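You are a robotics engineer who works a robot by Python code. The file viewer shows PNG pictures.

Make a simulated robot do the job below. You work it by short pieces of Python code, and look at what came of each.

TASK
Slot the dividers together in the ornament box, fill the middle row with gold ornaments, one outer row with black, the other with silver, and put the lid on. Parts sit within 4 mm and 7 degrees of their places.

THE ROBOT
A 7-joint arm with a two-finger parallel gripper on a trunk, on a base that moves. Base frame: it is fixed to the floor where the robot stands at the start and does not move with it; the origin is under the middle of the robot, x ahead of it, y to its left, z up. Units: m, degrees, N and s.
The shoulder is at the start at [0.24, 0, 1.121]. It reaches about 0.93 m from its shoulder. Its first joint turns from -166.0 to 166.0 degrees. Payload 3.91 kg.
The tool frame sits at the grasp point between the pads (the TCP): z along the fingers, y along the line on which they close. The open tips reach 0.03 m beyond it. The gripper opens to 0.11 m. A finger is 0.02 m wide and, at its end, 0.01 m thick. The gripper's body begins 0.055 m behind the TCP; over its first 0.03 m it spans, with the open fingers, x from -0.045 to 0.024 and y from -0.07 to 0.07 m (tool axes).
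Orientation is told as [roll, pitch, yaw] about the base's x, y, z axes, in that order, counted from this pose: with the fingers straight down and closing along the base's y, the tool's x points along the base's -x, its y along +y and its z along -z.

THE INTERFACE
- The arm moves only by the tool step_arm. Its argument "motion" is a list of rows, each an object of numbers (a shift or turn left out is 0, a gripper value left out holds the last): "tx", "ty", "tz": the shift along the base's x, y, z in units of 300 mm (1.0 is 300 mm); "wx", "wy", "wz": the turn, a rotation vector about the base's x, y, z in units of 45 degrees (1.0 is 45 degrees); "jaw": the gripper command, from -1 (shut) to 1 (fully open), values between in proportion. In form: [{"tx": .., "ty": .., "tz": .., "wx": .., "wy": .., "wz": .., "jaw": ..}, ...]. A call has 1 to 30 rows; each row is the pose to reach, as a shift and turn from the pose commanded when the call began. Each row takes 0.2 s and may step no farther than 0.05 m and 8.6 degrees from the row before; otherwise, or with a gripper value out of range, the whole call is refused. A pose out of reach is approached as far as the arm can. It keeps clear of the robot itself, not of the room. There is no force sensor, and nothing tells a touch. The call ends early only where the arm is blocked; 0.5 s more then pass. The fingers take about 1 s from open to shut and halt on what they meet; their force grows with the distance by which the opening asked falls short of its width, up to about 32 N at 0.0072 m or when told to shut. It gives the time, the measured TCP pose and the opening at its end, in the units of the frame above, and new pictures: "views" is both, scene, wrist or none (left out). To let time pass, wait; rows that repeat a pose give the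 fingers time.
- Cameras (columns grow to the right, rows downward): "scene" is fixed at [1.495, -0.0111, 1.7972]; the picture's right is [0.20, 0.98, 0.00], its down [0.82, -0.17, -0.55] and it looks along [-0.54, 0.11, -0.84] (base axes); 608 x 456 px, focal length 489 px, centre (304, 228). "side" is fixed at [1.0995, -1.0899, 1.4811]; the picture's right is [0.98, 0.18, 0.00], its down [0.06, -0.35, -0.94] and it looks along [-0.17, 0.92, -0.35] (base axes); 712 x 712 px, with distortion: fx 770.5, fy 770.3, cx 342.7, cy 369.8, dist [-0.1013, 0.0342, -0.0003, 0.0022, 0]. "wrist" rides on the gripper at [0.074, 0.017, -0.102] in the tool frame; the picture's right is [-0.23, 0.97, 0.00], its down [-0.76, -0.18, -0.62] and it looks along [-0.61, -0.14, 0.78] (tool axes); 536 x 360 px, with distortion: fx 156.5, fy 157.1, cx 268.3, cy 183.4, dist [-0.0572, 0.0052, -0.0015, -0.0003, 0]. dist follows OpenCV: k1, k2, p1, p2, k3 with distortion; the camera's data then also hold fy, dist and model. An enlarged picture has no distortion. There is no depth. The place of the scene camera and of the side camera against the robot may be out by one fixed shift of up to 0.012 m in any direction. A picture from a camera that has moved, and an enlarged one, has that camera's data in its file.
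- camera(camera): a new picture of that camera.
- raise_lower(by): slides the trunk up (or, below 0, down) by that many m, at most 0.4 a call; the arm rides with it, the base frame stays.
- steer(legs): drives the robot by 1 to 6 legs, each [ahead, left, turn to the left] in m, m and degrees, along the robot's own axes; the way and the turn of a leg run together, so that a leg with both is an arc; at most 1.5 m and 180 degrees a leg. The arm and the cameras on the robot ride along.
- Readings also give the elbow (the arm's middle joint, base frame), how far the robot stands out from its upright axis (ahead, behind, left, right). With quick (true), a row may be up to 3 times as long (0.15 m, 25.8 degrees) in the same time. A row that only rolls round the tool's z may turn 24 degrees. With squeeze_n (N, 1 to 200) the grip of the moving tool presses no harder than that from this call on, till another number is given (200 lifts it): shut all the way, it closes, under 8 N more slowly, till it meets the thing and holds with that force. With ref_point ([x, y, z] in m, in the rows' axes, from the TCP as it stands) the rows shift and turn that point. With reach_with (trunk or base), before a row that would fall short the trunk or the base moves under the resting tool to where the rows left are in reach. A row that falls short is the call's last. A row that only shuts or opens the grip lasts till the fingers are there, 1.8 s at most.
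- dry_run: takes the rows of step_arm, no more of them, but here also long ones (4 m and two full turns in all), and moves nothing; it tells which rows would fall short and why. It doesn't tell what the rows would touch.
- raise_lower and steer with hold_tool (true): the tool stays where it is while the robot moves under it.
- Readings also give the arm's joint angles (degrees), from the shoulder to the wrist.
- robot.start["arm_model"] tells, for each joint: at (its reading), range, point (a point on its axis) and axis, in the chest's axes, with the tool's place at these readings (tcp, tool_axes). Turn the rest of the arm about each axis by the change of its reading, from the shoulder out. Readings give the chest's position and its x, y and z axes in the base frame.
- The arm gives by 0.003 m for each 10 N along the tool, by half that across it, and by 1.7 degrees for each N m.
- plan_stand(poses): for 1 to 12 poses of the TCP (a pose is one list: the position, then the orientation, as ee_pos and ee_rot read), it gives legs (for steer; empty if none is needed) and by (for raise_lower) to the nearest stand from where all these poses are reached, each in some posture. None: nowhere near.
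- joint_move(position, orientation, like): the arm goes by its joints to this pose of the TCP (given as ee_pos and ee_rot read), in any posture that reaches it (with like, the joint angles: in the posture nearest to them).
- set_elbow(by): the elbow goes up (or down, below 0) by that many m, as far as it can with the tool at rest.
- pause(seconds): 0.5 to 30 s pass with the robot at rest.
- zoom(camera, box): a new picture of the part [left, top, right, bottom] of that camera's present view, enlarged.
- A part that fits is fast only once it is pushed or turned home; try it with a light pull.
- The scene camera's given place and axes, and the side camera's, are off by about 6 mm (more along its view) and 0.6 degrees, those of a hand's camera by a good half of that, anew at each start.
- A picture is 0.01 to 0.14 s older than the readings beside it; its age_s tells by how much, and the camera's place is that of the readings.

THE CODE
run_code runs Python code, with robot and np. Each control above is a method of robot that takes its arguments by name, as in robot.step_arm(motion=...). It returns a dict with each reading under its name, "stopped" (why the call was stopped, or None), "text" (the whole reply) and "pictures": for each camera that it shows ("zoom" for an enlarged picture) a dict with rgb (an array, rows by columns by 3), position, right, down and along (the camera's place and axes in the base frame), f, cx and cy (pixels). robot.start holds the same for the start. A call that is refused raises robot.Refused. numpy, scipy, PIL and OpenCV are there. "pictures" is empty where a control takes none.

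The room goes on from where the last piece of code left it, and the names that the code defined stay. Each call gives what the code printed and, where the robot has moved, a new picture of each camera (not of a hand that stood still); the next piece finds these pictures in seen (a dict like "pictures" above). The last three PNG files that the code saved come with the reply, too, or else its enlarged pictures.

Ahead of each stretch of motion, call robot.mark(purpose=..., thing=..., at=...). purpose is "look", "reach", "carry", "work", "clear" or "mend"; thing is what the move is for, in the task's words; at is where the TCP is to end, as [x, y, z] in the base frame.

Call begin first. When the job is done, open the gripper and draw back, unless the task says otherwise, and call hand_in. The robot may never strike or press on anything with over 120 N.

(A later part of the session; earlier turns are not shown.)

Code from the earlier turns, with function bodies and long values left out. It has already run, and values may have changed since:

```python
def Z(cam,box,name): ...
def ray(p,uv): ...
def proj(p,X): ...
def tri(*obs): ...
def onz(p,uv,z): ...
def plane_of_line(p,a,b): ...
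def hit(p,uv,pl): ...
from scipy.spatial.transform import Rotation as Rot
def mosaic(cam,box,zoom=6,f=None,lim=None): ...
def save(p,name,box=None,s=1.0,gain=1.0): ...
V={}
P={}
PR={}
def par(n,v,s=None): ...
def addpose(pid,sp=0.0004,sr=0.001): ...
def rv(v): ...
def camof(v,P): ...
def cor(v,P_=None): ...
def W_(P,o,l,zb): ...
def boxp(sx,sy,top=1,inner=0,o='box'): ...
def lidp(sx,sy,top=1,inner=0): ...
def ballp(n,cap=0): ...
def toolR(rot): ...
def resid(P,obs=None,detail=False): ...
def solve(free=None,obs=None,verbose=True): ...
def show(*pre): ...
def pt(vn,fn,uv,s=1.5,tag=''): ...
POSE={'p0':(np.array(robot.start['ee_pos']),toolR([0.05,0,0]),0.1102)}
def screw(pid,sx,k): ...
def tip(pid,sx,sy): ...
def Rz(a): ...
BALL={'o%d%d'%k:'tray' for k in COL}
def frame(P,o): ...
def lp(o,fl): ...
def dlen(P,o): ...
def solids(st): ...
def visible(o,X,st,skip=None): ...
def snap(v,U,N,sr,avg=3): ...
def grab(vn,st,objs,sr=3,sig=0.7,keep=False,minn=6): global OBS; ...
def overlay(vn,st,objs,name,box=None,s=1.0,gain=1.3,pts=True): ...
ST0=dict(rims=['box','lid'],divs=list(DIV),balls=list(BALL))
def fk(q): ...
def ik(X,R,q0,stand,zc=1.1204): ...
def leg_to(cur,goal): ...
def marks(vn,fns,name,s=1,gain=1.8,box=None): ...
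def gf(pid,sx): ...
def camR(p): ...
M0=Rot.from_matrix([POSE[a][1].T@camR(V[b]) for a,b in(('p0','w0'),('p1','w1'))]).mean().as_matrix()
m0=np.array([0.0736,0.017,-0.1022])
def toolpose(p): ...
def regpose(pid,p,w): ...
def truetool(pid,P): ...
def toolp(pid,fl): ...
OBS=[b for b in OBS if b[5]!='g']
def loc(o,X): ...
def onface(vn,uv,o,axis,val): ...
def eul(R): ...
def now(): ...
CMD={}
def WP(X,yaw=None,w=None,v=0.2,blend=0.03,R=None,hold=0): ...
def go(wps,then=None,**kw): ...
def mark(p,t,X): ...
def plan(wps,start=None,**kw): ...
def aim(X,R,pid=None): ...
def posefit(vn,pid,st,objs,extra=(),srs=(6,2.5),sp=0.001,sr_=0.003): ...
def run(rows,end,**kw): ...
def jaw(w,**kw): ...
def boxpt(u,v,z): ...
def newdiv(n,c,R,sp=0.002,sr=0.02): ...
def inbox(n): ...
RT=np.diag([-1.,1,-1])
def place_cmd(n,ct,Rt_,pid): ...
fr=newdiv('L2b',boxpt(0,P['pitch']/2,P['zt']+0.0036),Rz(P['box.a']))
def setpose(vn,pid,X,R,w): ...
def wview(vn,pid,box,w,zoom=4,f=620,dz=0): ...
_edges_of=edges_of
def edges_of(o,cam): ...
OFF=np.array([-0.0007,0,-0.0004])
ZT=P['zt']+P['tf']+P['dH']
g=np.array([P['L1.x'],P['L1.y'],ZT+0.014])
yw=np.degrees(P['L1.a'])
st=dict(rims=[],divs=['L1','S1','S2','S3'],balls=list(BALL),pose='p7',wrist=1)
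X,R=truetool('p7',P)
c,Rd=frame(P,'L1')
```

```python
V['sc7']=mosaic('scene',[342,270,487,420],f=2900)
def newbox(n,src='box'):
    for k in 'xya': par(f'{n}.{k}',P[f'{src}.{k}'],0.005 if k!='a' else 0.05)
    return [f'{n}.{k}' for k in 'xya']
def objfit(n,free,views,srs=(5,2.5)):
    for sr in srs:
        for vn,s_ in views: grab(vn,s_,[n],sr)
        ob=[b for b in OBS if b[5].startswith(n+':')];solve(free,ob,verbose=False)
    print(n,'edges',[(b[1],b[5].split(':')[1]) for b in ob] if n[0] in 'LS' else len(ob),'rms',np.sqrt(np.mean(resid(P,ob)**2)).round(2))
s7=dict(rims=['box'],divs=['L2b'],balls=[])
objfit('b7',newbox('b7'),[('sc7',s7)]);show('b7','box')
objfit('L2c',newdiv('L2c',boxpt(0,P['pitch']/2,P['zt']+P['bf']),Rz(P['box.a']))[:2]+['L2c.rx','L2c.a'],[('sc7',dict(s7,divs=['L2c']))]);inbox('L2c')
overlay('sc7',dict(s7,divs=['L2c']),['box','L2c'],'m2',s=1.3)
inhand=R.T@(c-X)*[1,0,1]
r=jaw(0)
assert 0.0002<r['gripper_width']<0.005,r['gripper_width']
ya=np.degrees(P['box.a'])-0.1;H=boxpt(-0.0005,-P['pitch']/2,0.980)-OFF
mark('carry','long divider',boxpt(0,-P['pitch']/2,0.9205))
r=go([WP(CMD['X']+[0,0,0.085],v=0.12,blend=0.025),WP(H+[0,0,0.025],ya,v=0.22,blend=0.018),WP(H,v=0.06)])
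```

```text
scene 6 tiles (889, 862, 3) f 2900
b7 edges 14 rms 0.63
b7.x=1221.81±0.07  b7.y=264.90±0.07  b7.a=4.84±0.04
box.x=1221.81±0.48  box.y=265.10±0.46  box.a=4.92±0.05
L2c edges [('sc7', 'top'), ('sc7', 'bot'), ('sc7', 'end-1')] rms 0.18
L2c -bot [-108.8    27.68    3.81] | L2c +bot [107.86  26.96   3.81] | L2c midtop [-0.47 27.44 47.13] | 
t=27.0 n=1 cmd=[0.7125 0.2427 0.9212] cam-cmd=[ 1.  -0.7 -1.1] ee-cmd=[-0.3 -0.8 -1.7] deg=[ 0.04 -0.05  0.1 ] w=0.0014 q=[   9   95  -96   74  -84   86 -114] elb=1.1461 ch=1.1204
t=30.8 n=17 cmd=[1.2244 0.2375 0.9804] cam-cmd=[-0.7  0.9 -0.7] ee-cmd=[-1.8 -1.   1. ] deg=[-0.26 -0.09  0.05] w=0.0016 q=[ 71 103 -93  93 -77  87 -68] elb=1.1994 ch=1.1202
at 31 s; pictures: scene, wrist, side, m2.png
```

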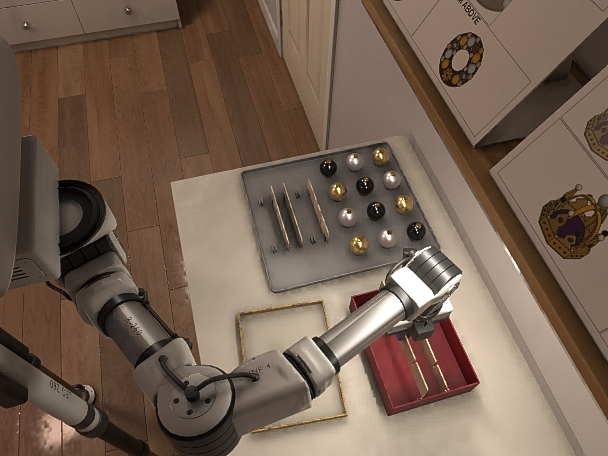

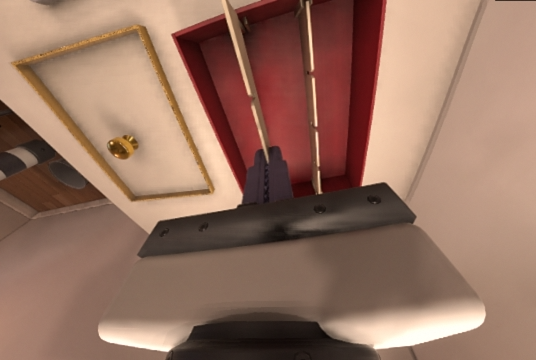

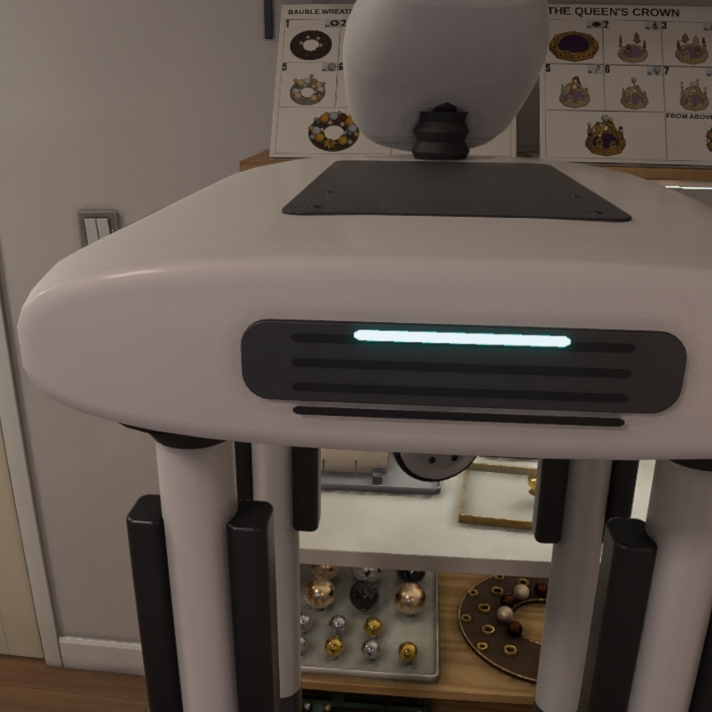

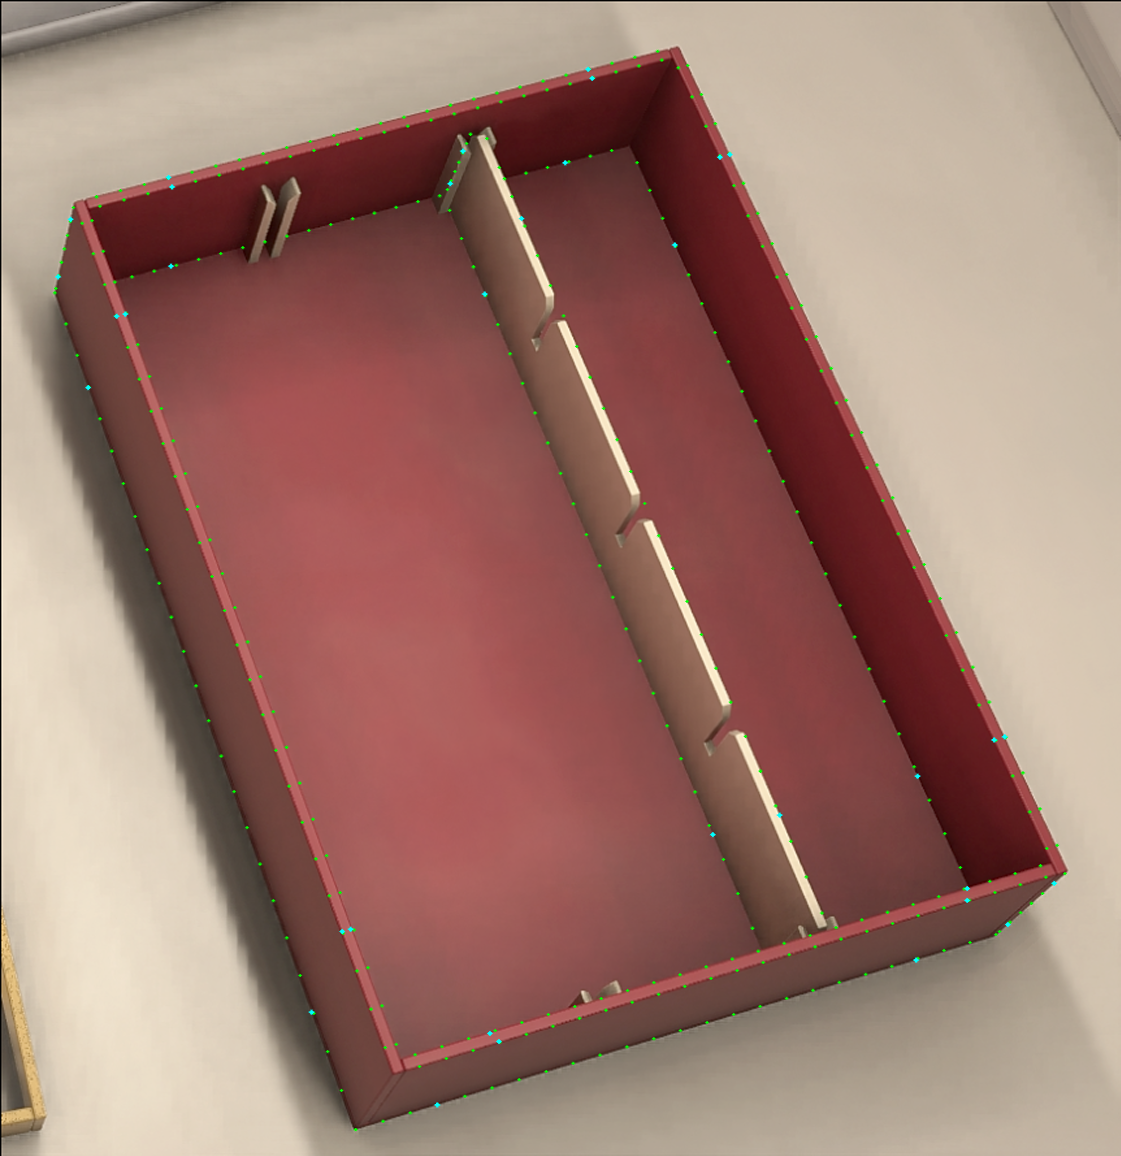

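```python
def hovercheck(k,n,inhand,divs,wbox=[60,0,340,225],sbox=[365,262,487,420],RTT=None):
    wview(f'w{k}',f'p{k}',wbox,0.0016,zoom=4,f=620);V[f'sc{k}']=mosaic('scene',sbox,f=2900)
    X,R=truetool(f'p{k}',P);fr=newdiv(n,X+R@inhand,R@RT)
    st=dict(rims=['box','lid'],divs=divs+[n],balls=[],pose=f'p{k}',wrist=1)
    posefit(f'w{k}',f'p{k}',st,['box','lid'],srs=(8,4,2.5))
    X,R=truetool(f'p{k}',P);fr=newdiv(n,X+R@inhand,R@RT,0.0006,0.006);inbox(n)
    objfit(n,fr,[(f'w{k}',st),(f'sc{k}',dict(st,wrist=0))],srs=(4,2.5));inbox(n)
    overlay(f'w{k}',st,['box','lid',n]+divs,'m1',s=1);overlay(f'sc{k}',dict(st,wrist=0),['box',n]+divs,'m2',s=1.3)
hovercheck(8,'L1h',inhand,['L2c'])
```

```text
wrist 9 tiles (1038, 1311, 3) f 620
scene 6 tiles (937, 725, 3) f 2900
p8 fit n 32 rms 0.45 X [1.2238 0.2372 0.9803] rot [-0.35 -0.06  4.85] err vs cmd [-0.5 -0.3 -0.1] [-0.34 -0.09  0.04]
p8.t0=-0.01±0.22  p8.r0=-0.34±0.04  p8.t1=0.27±0.13  p8.r1=-0.09±0.06  p8.t2=0.08±0.26  p8.r2=0.04±0.02
L1h -bot [-108.15  -28.24   63.88] | L1h +bot [108.51 -28.48  64.12] | L1h midtop [  0.13 -28.1  107.31] | 
L1h edges [('w8', 'top'), ('w8', 'end-1'), ('sc8', 'top'), ('sc8', 'bot'), ('sc8', 'end1')] rms 0.26
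L1h -bot [-108.21  -28.63   63.92] | L1h +bot [108.45 -28.48  63.98] | L1h midtop [  0.11 -28.18 107.26] |
at 31 s; pictures: m1.png, m2.png
```

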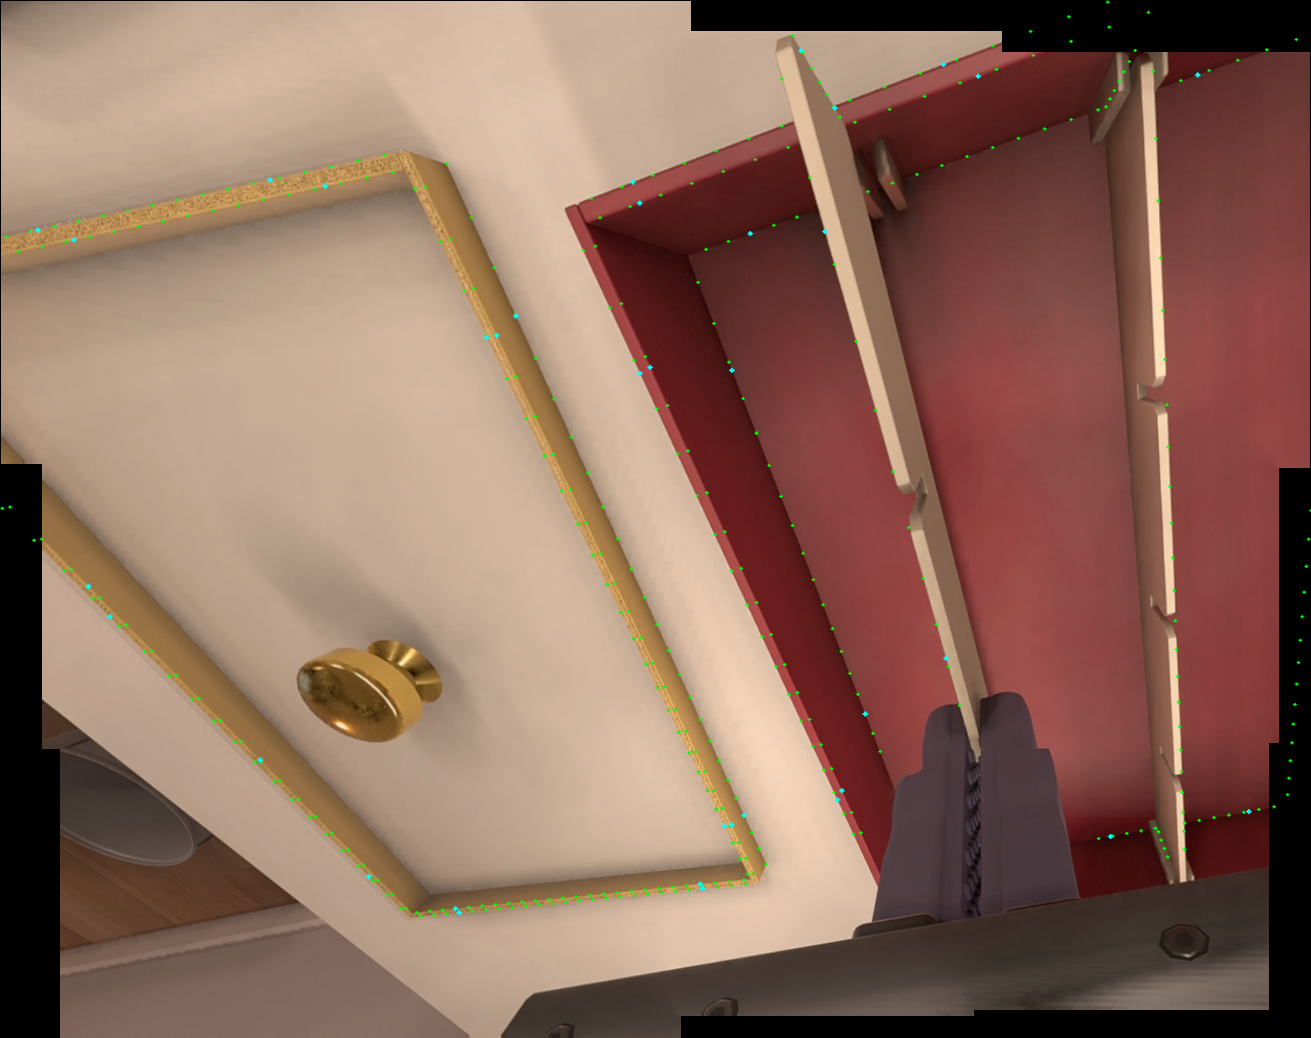

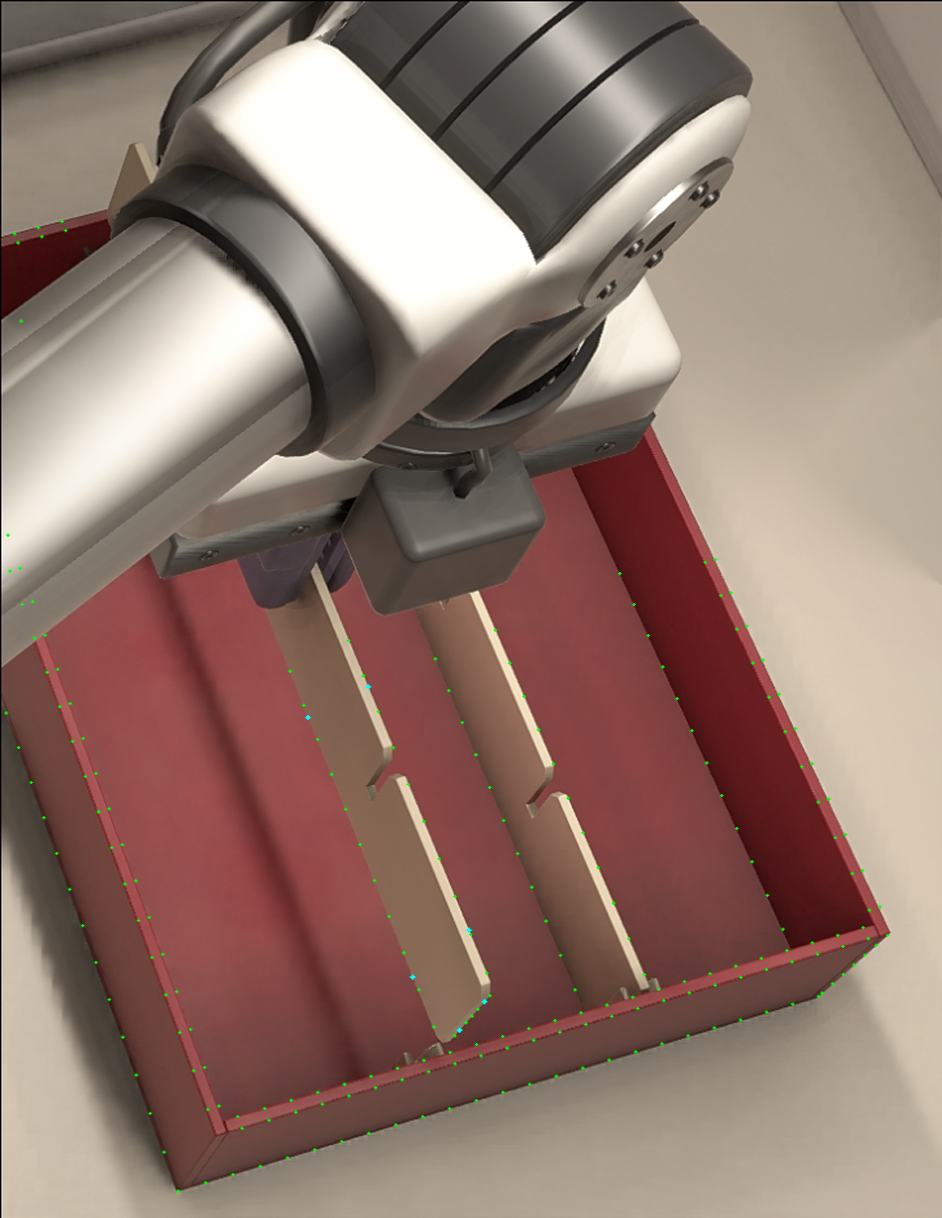

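```python
Xc,Rc=place_cmd('L1h',boxpt(-0.0004,-P['pitch']/2,P['zt']+P['bf']),Rz(P['box.a']),'p8');print((Xc-CMD['X'])*1e3,eul(Rc))
def insert(Xc,Rc,thing,push=0.002):
    mark('work',thing,Xc)
    return go([WP([Xc[0],Xc[1],CMD['X'][2]-0.003],R=Rc,v=0.015,blend=0.001),WP(Xc+[0,0,0.03],v=0.03,blend=0.001),WP(Xc-[0,0,push],v=0.04)])
r=insert(Xc,Rc,'long divider')
def seatcheck(k,n,inhand,divs,push=0.002,wbox=[60,0,380,225]):
    wview(f'w{k}',f'p{k}',wbox,0.0016,dz=push+0.0003)
    X,R=truetool(f'p{k}',P);fr=newdiv(n,X+R@inhand,R@RT)
    st=dict(rims=['box','lid'],divs=divs+[n],balls=[],pose=f'p{k}',wrist=1)
    posefit(f'w{k}',f'p{k}',st,['box','lid'],srs=(8,4,2.5))
    X,R=truetool(f'p{k}',P);fr=newdiv(n,X+R@inhand,R@RT,0.0006,0.006);inbox(n)
    overlay(f'w{k}',st,['box','lid',n]+divs,'m1',s=1)
seatcheck(9,'L1b',inhand,['L2c'])
```

```text
[ -0.5363   0.3178 -60.1336] [0.4934 0.0157 4.7775]
t=33.2 n=10 cmd=[1.2238 0.2378 0.9183] cam-cmd=[-0.7  0.3  1.1] ee-cmd=[-2.8 -0.2  1.8] deg=[-0.12 -0.14 -0.05] w=0.0016 q=[ 70  99 -98  94 -82  82 -67] elb=1.1716 ch=1.1203
wrist 9 tiles (1038, 1498, 3) f 620
p9 fit n 26 rms 0.74 X [1.2224 0.2376 0.9199] rot [ 0.4  -0.15  4.82] err vs cmd [-1.4 -0.2  1.7] [-0.08 -0.17  0.04]
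p9.t0=-1.03±0.14  p9.r0=-0.08±0.03  p9.t1=-0.13±0.12  p9.r1=-0.17±0.05  p9.t2=-0.48±0.10  p9.r2=0.04±0.03
L1b -bot [-109.44  -26.9     3.37] | L1b +bot [107.22 -27.29   3.94] | L1b midtop [ -1.22 -27.4   46.97] |
at 33 s; pictures: scene, wrist, side, m1.png
```

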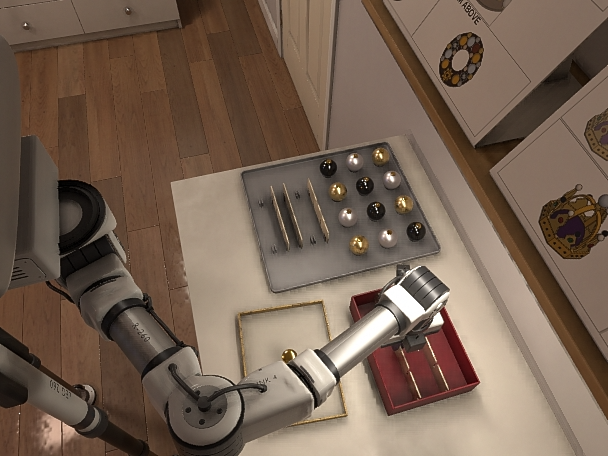

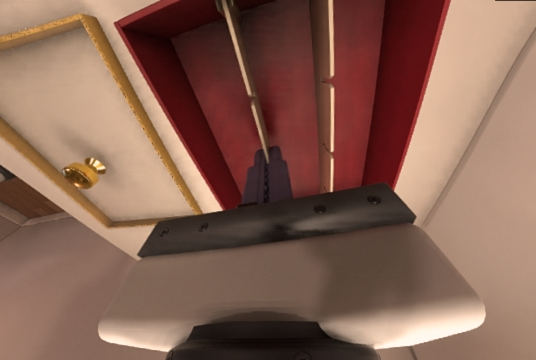

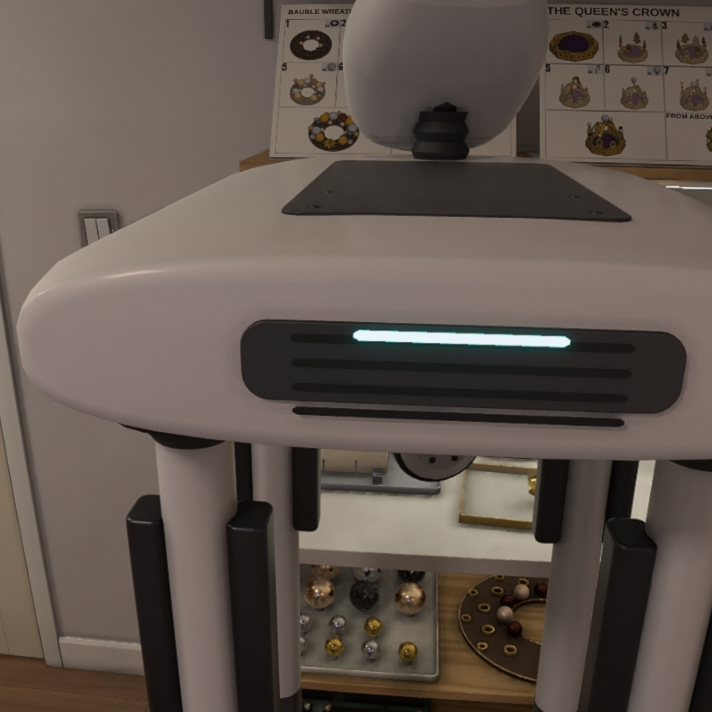

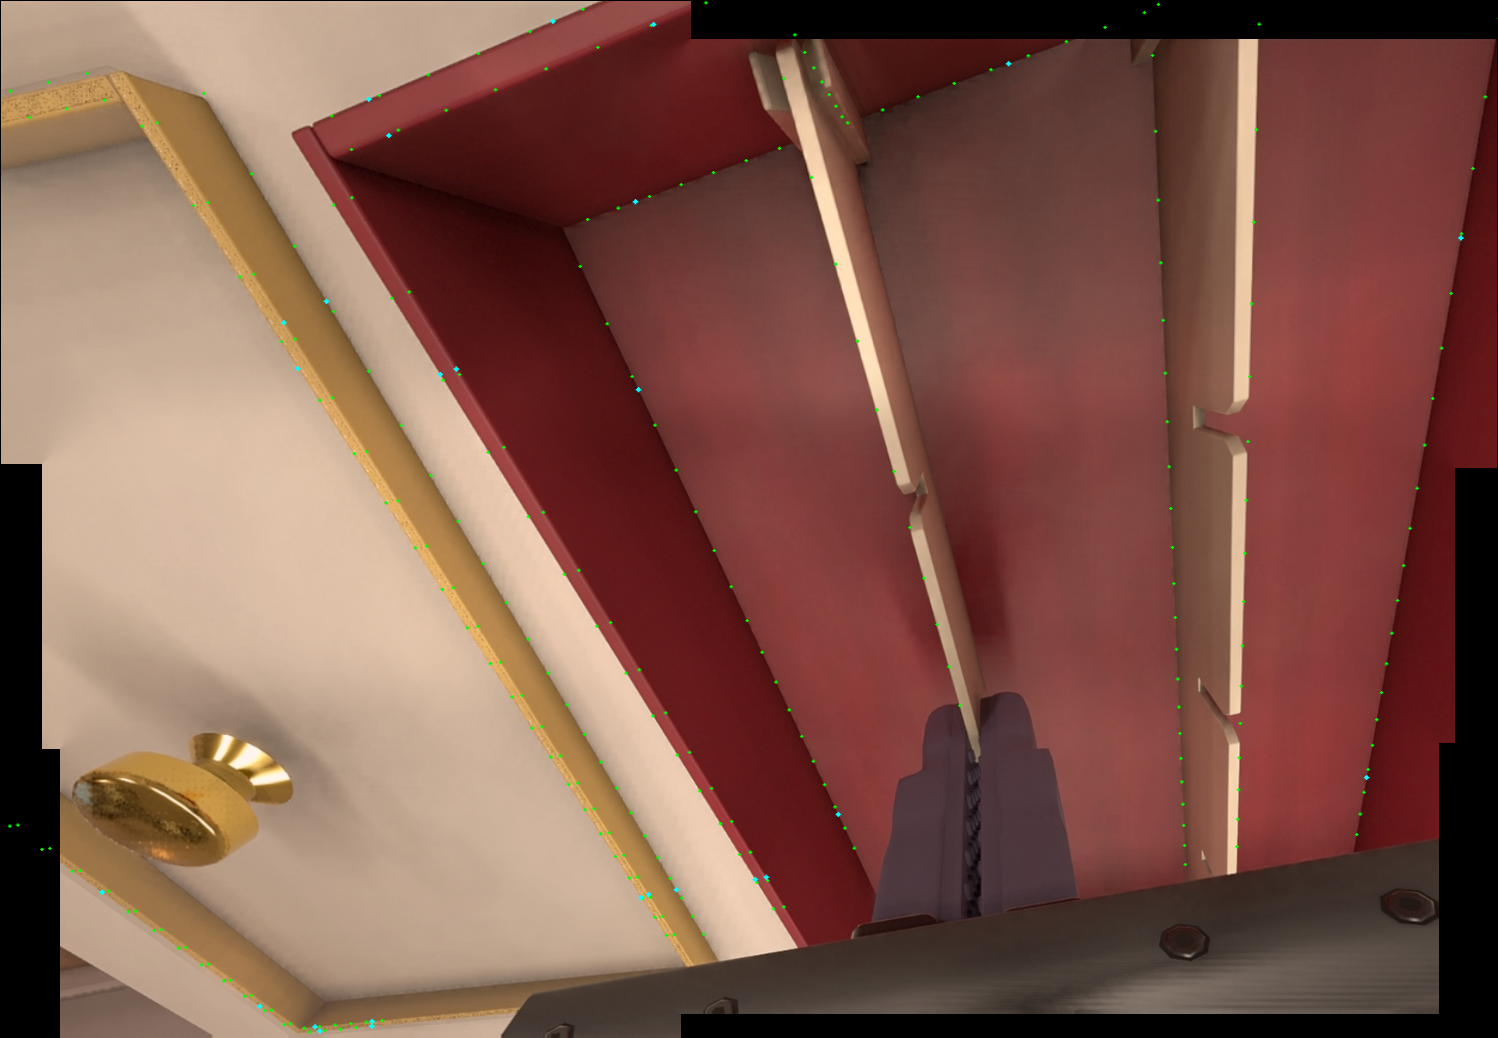

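```python
zt_=P['bf']+P['dH']
for nm,uvs in(('L2',[(1242,400),(1239,455),(1234,713),(1233,743)]),('L1',[(909,485),(916,525)])):
    q=[onface('w9',uv,'box',2,zt_) for uv in uvs];print(nm,np.round(q,2),[round((q[i][0]+q[i+1][0])/2,2) for i in range(0,len(q),2)])
save(V['w9'],'m1',box=[860,360,1300,580],s=3.5,gain=1.4)
```

```text
L2 [[-58.56  27.65  47.13]
 [-51.06  27.34  47.13]
 [ -3.3   27.2   47.13]
 [  4.05  27.08  47.13]] [np.float64(-54.81), np.float64(0.37)]
L1 [[-59.69 -26.57  47.13]
 [-53.57 -27.23  47.13]] [np.float64(-56.63)]
at 33 s; pictures: m1.png
```

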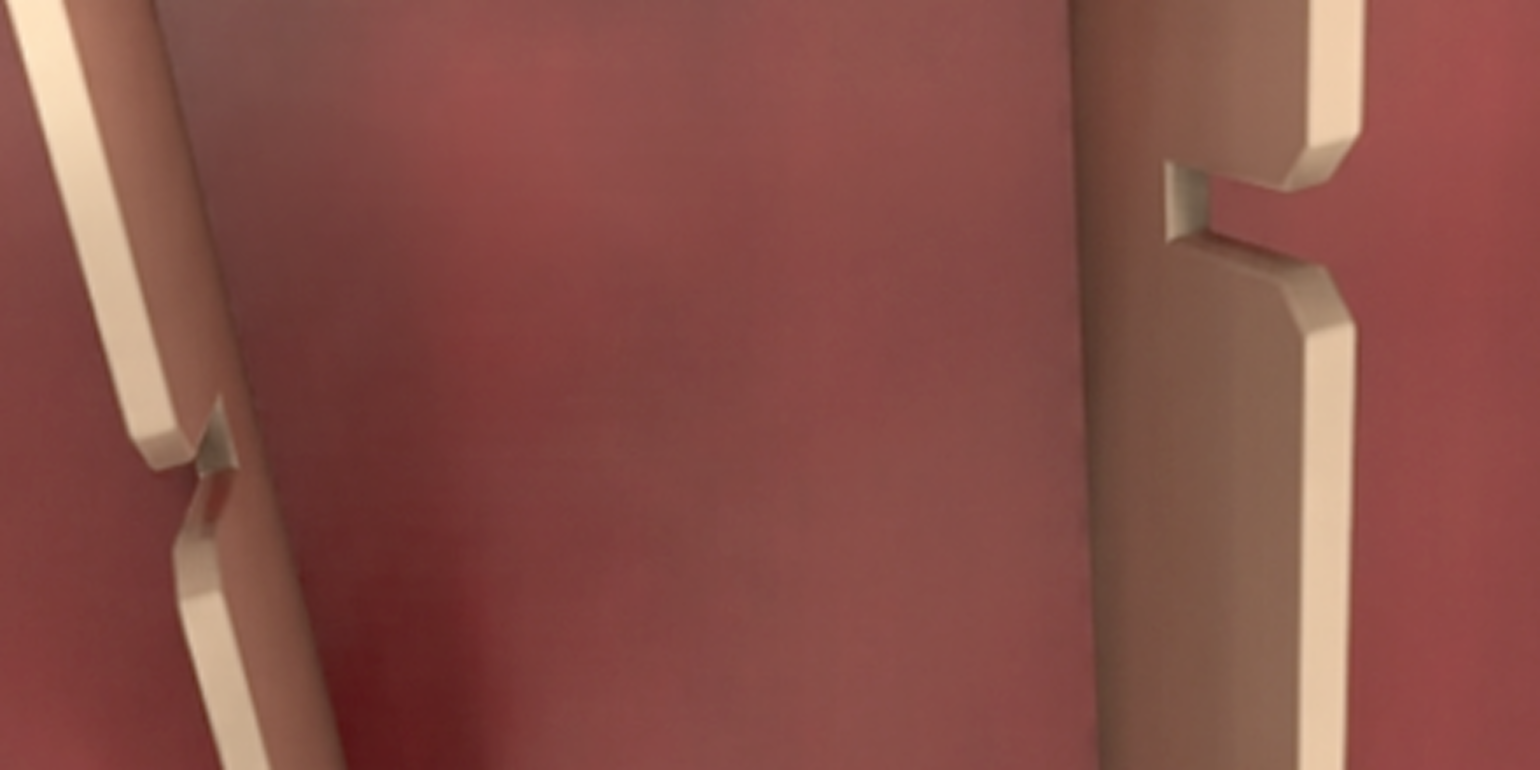

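```python
ub=Rz(P['box.a'])[:,0];vb=Rz(P['box.a'])[:,1]
mark('work','long divider',CMD['X']+ub*0.0011+[0,0,0.002])
r=go([WP(CMD['X']+ub*0.0011+[0,0,0.002],v=0.008)])
seatcheck(10,'L1b',inhand,['L2c'],push=-0.0002)
```

```text
t=33.9 n=2 cmd=[1.2249 0.2379 0.9203] cam-cmd=[-0.8  0.6 -0.4] ee-cmd=[-1.6 -1.   1. ] deg=[-0.14  0.09  0.1 ] w=0.0016 q=[ 71  99 -97  94 -82  82 -67] elb=1.1728 ch=1.1201
wrist 9 tiles (1038, 1498, 3) f 620
p10 fit n 22 rms 0.78 X [1.2245 0.2366 0.9205] rot [0.6  0.16 4.76] err vs cmd [-0.4 -1.2  0.2] [ 0.1   0.15 -0.01]
p10.t0=0.57±0.16  p10.r0=0.10±0.03  p10.t1=-1.38±0.12  p10.r1=0.15±0.06  p10.t2=0.75±0.10  p10.r2=-0.01±0.04
L1b -bot [-107.72  -27.69    4.53] | L1b +bot [108.93 -28.28   3.92] | L1b midtop [  0.72 -28.44  47.54] |
at 34 s; pictures: scene, wrist, side, m1.png
```

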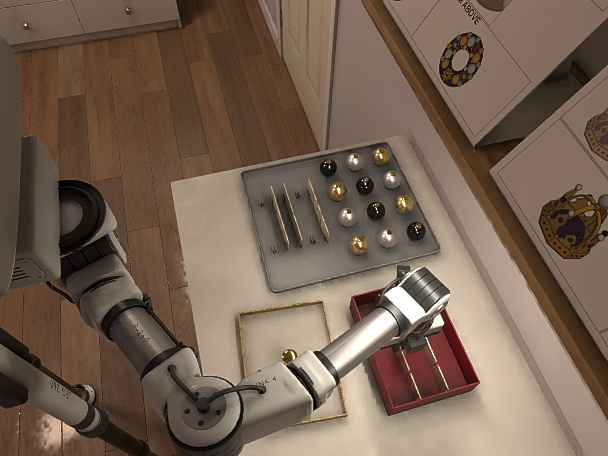

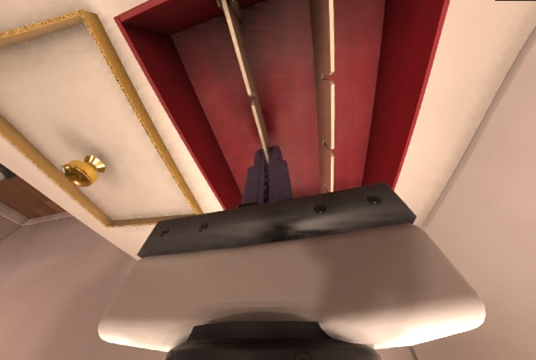

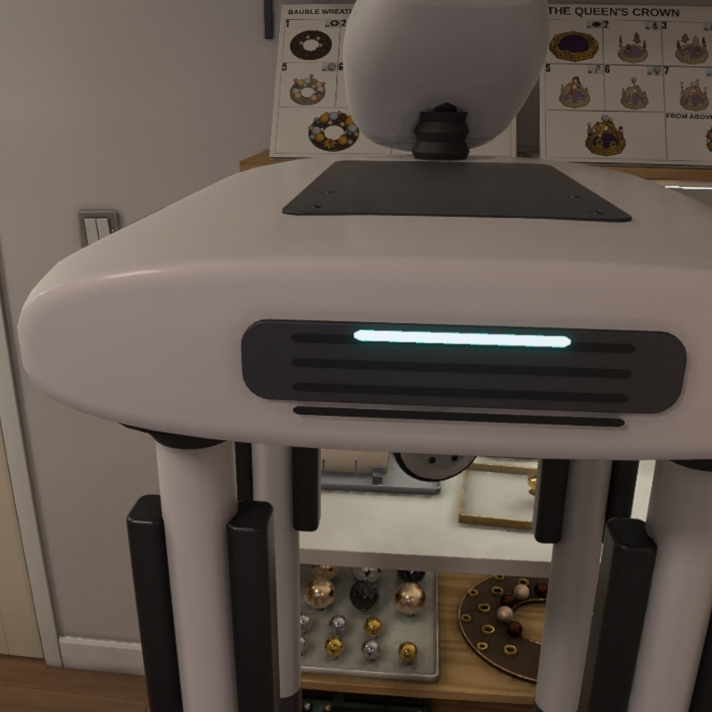

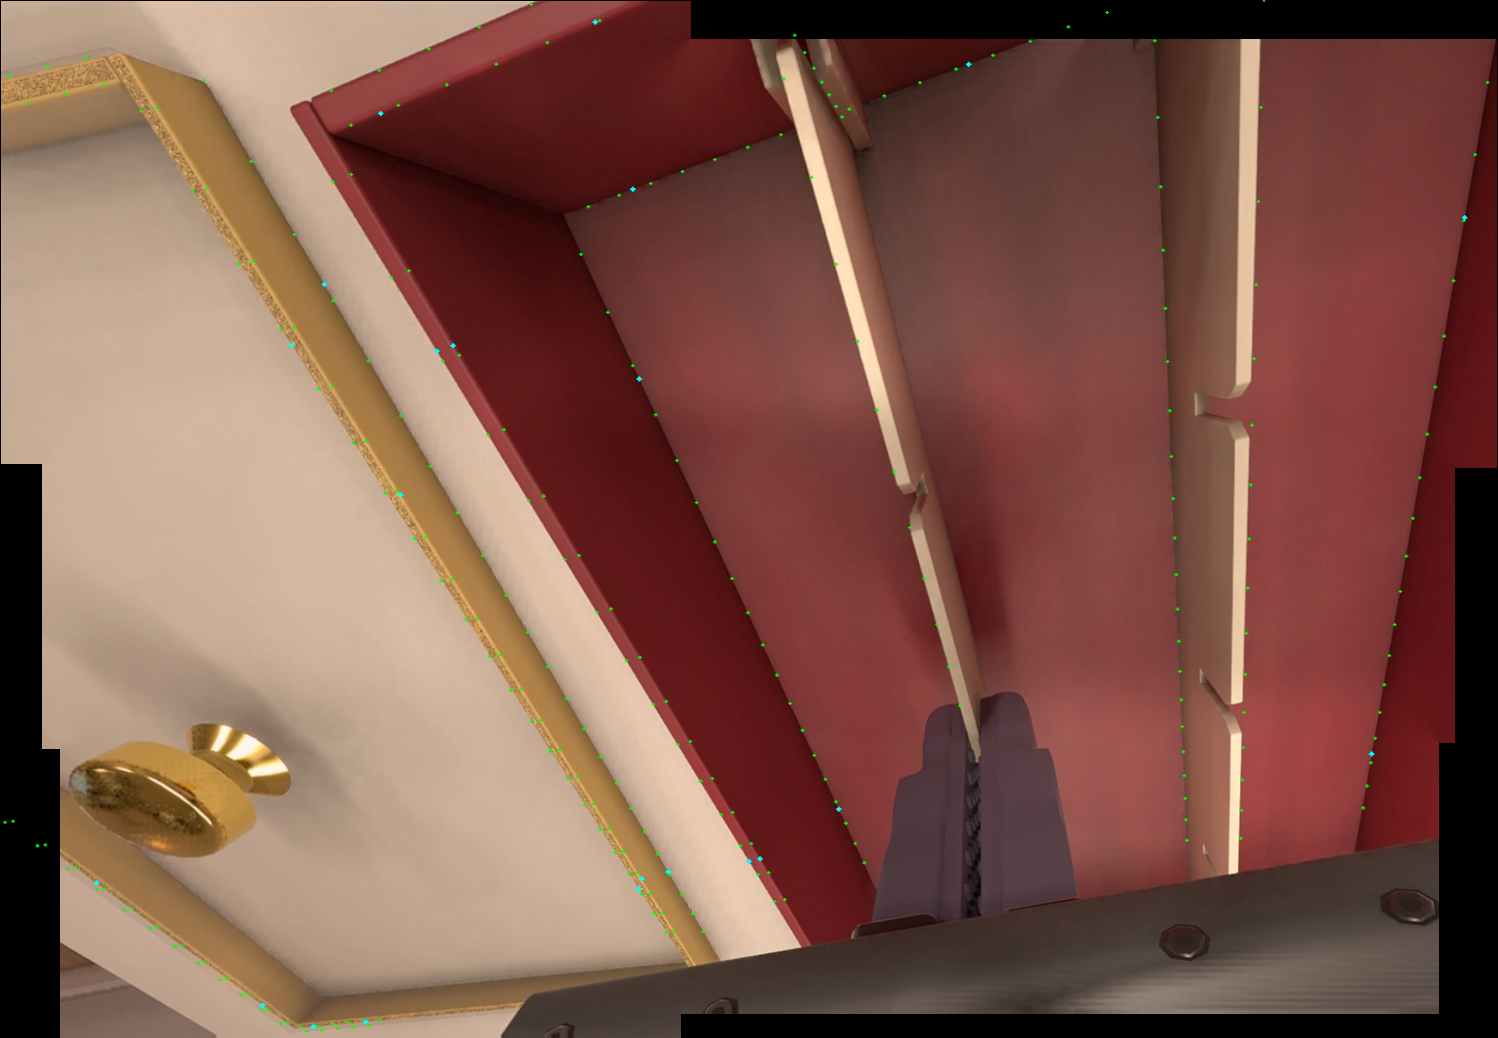

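```python
def reach_short(n,k,prev):
    mark('clear',prev,CMD['X']+[0,0,0.05]);jaw(0.014)
    g=np.array([P[n+'.x'],P[n+'.y'],P['zt']+P['tf']+P['dH']+0.014]);yw=np.degrees(P[n+'.a'])
    mark('reach','short divider',g)
    go([WP(CMD['X']+[0,0,0.06],v=0.12,blend=0.025),WP(g-OFF+[0,0,0.06],yw,v=0.22,blend=0.03),WP(g-OFF,v=0.06)])
    wview(f'w{k}',f'p{k}',[200,0,520,225],0.014)
    st=dict(rims=[],divs=TRAYDIV,balls=list(BALL),pose=f'p{k}',wrist=1)
    posefit(f'w{k}',f'p{k}',st,list(BALL)+TRAYDIV,srs=(8,4,2.5))
    X,R=truetool(f'p{k}',P);c,Rd=frame(P,n);print('divider in tool',R.T@(c-X),np.degrees(Rot.from_matrix(RT@R.T@Rd).as_rotvec()))
    overlay(f'w{k}',st,TRAYDIV+list(BALL),'m1',s=1)
    return R.T@(c-X)*[1,0,1]
TRAYDIV=['S1','S2','S3']
inhand=reach_short('S3',11,'long divider')
V['sc11']=mosaic('scene',[342,270,487,420],f=2900)
s7=dict(rims=['box'],divs=['L2c','L1b'],balls=[])
objfit('b11',newbox('b11'),[('sc11',s7)]);show('b11','box')
overlay('sc11',s7,['box','L2c','L1b'],'m2',s=1.5)
```

```text
t=34.7 n=1 cmd=[1.2249 0.2379 0.9203] cam-cmd=[-0.8  0.6 -0.4] ee-cmd=[-1.6 -1.   1.1] deg=[-0.15  0.09  0.07] w=0.0136 q=[ 71  99 -97  94 -82  82 -67] elb=1.1728 ch=1.1202
t=38.1 n=15 cmd=[0.8788 0.1534 0.9212] cam-cmd=[-0.8 -0.2  0.1] ee-cmd=[-0.7 -2.1  0.3] deg=[-0.2   0.13  0.11] w=0.0136 q=[ 38 104 -98 112 -80  77 -18] elb=1.1994 ch=1.1202
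wrist 9 tiles (1065, 1495, 3) f 620
p11 fit n 314 rms 0.31 X [0.8792 0.1525 0.9211] rot [-0.23  0.1   4.72] err vs cmd [ 0.4 -0.8 -0.1] [-0.24  0.08  0.02]
p11.t0=1.23±0.27  p11.r0=-0.24±0.06  p11.t1=-0.44±0.18  p11.r1=0.08±0.10  p11.t2=0.35±0.16  p11.r2=0.02±0.03
divider in tool [0.0009 0.0012 0.0576] [-0.0921 -0.0959 -0.0198]
scene 6 tiles (889, 862, 3) f 2900
b11 edges 13 rms 0.61
b11.x=1221.63±0.07  b11.y=265.35±0.08  b11.a=4.86±0.04
box.x=1221.81±0.48  box.y=265.10±0.46  box.a=4.92±0.05
at 38 s; pictures: scene, wrist, side, m1.png, m2.png
```

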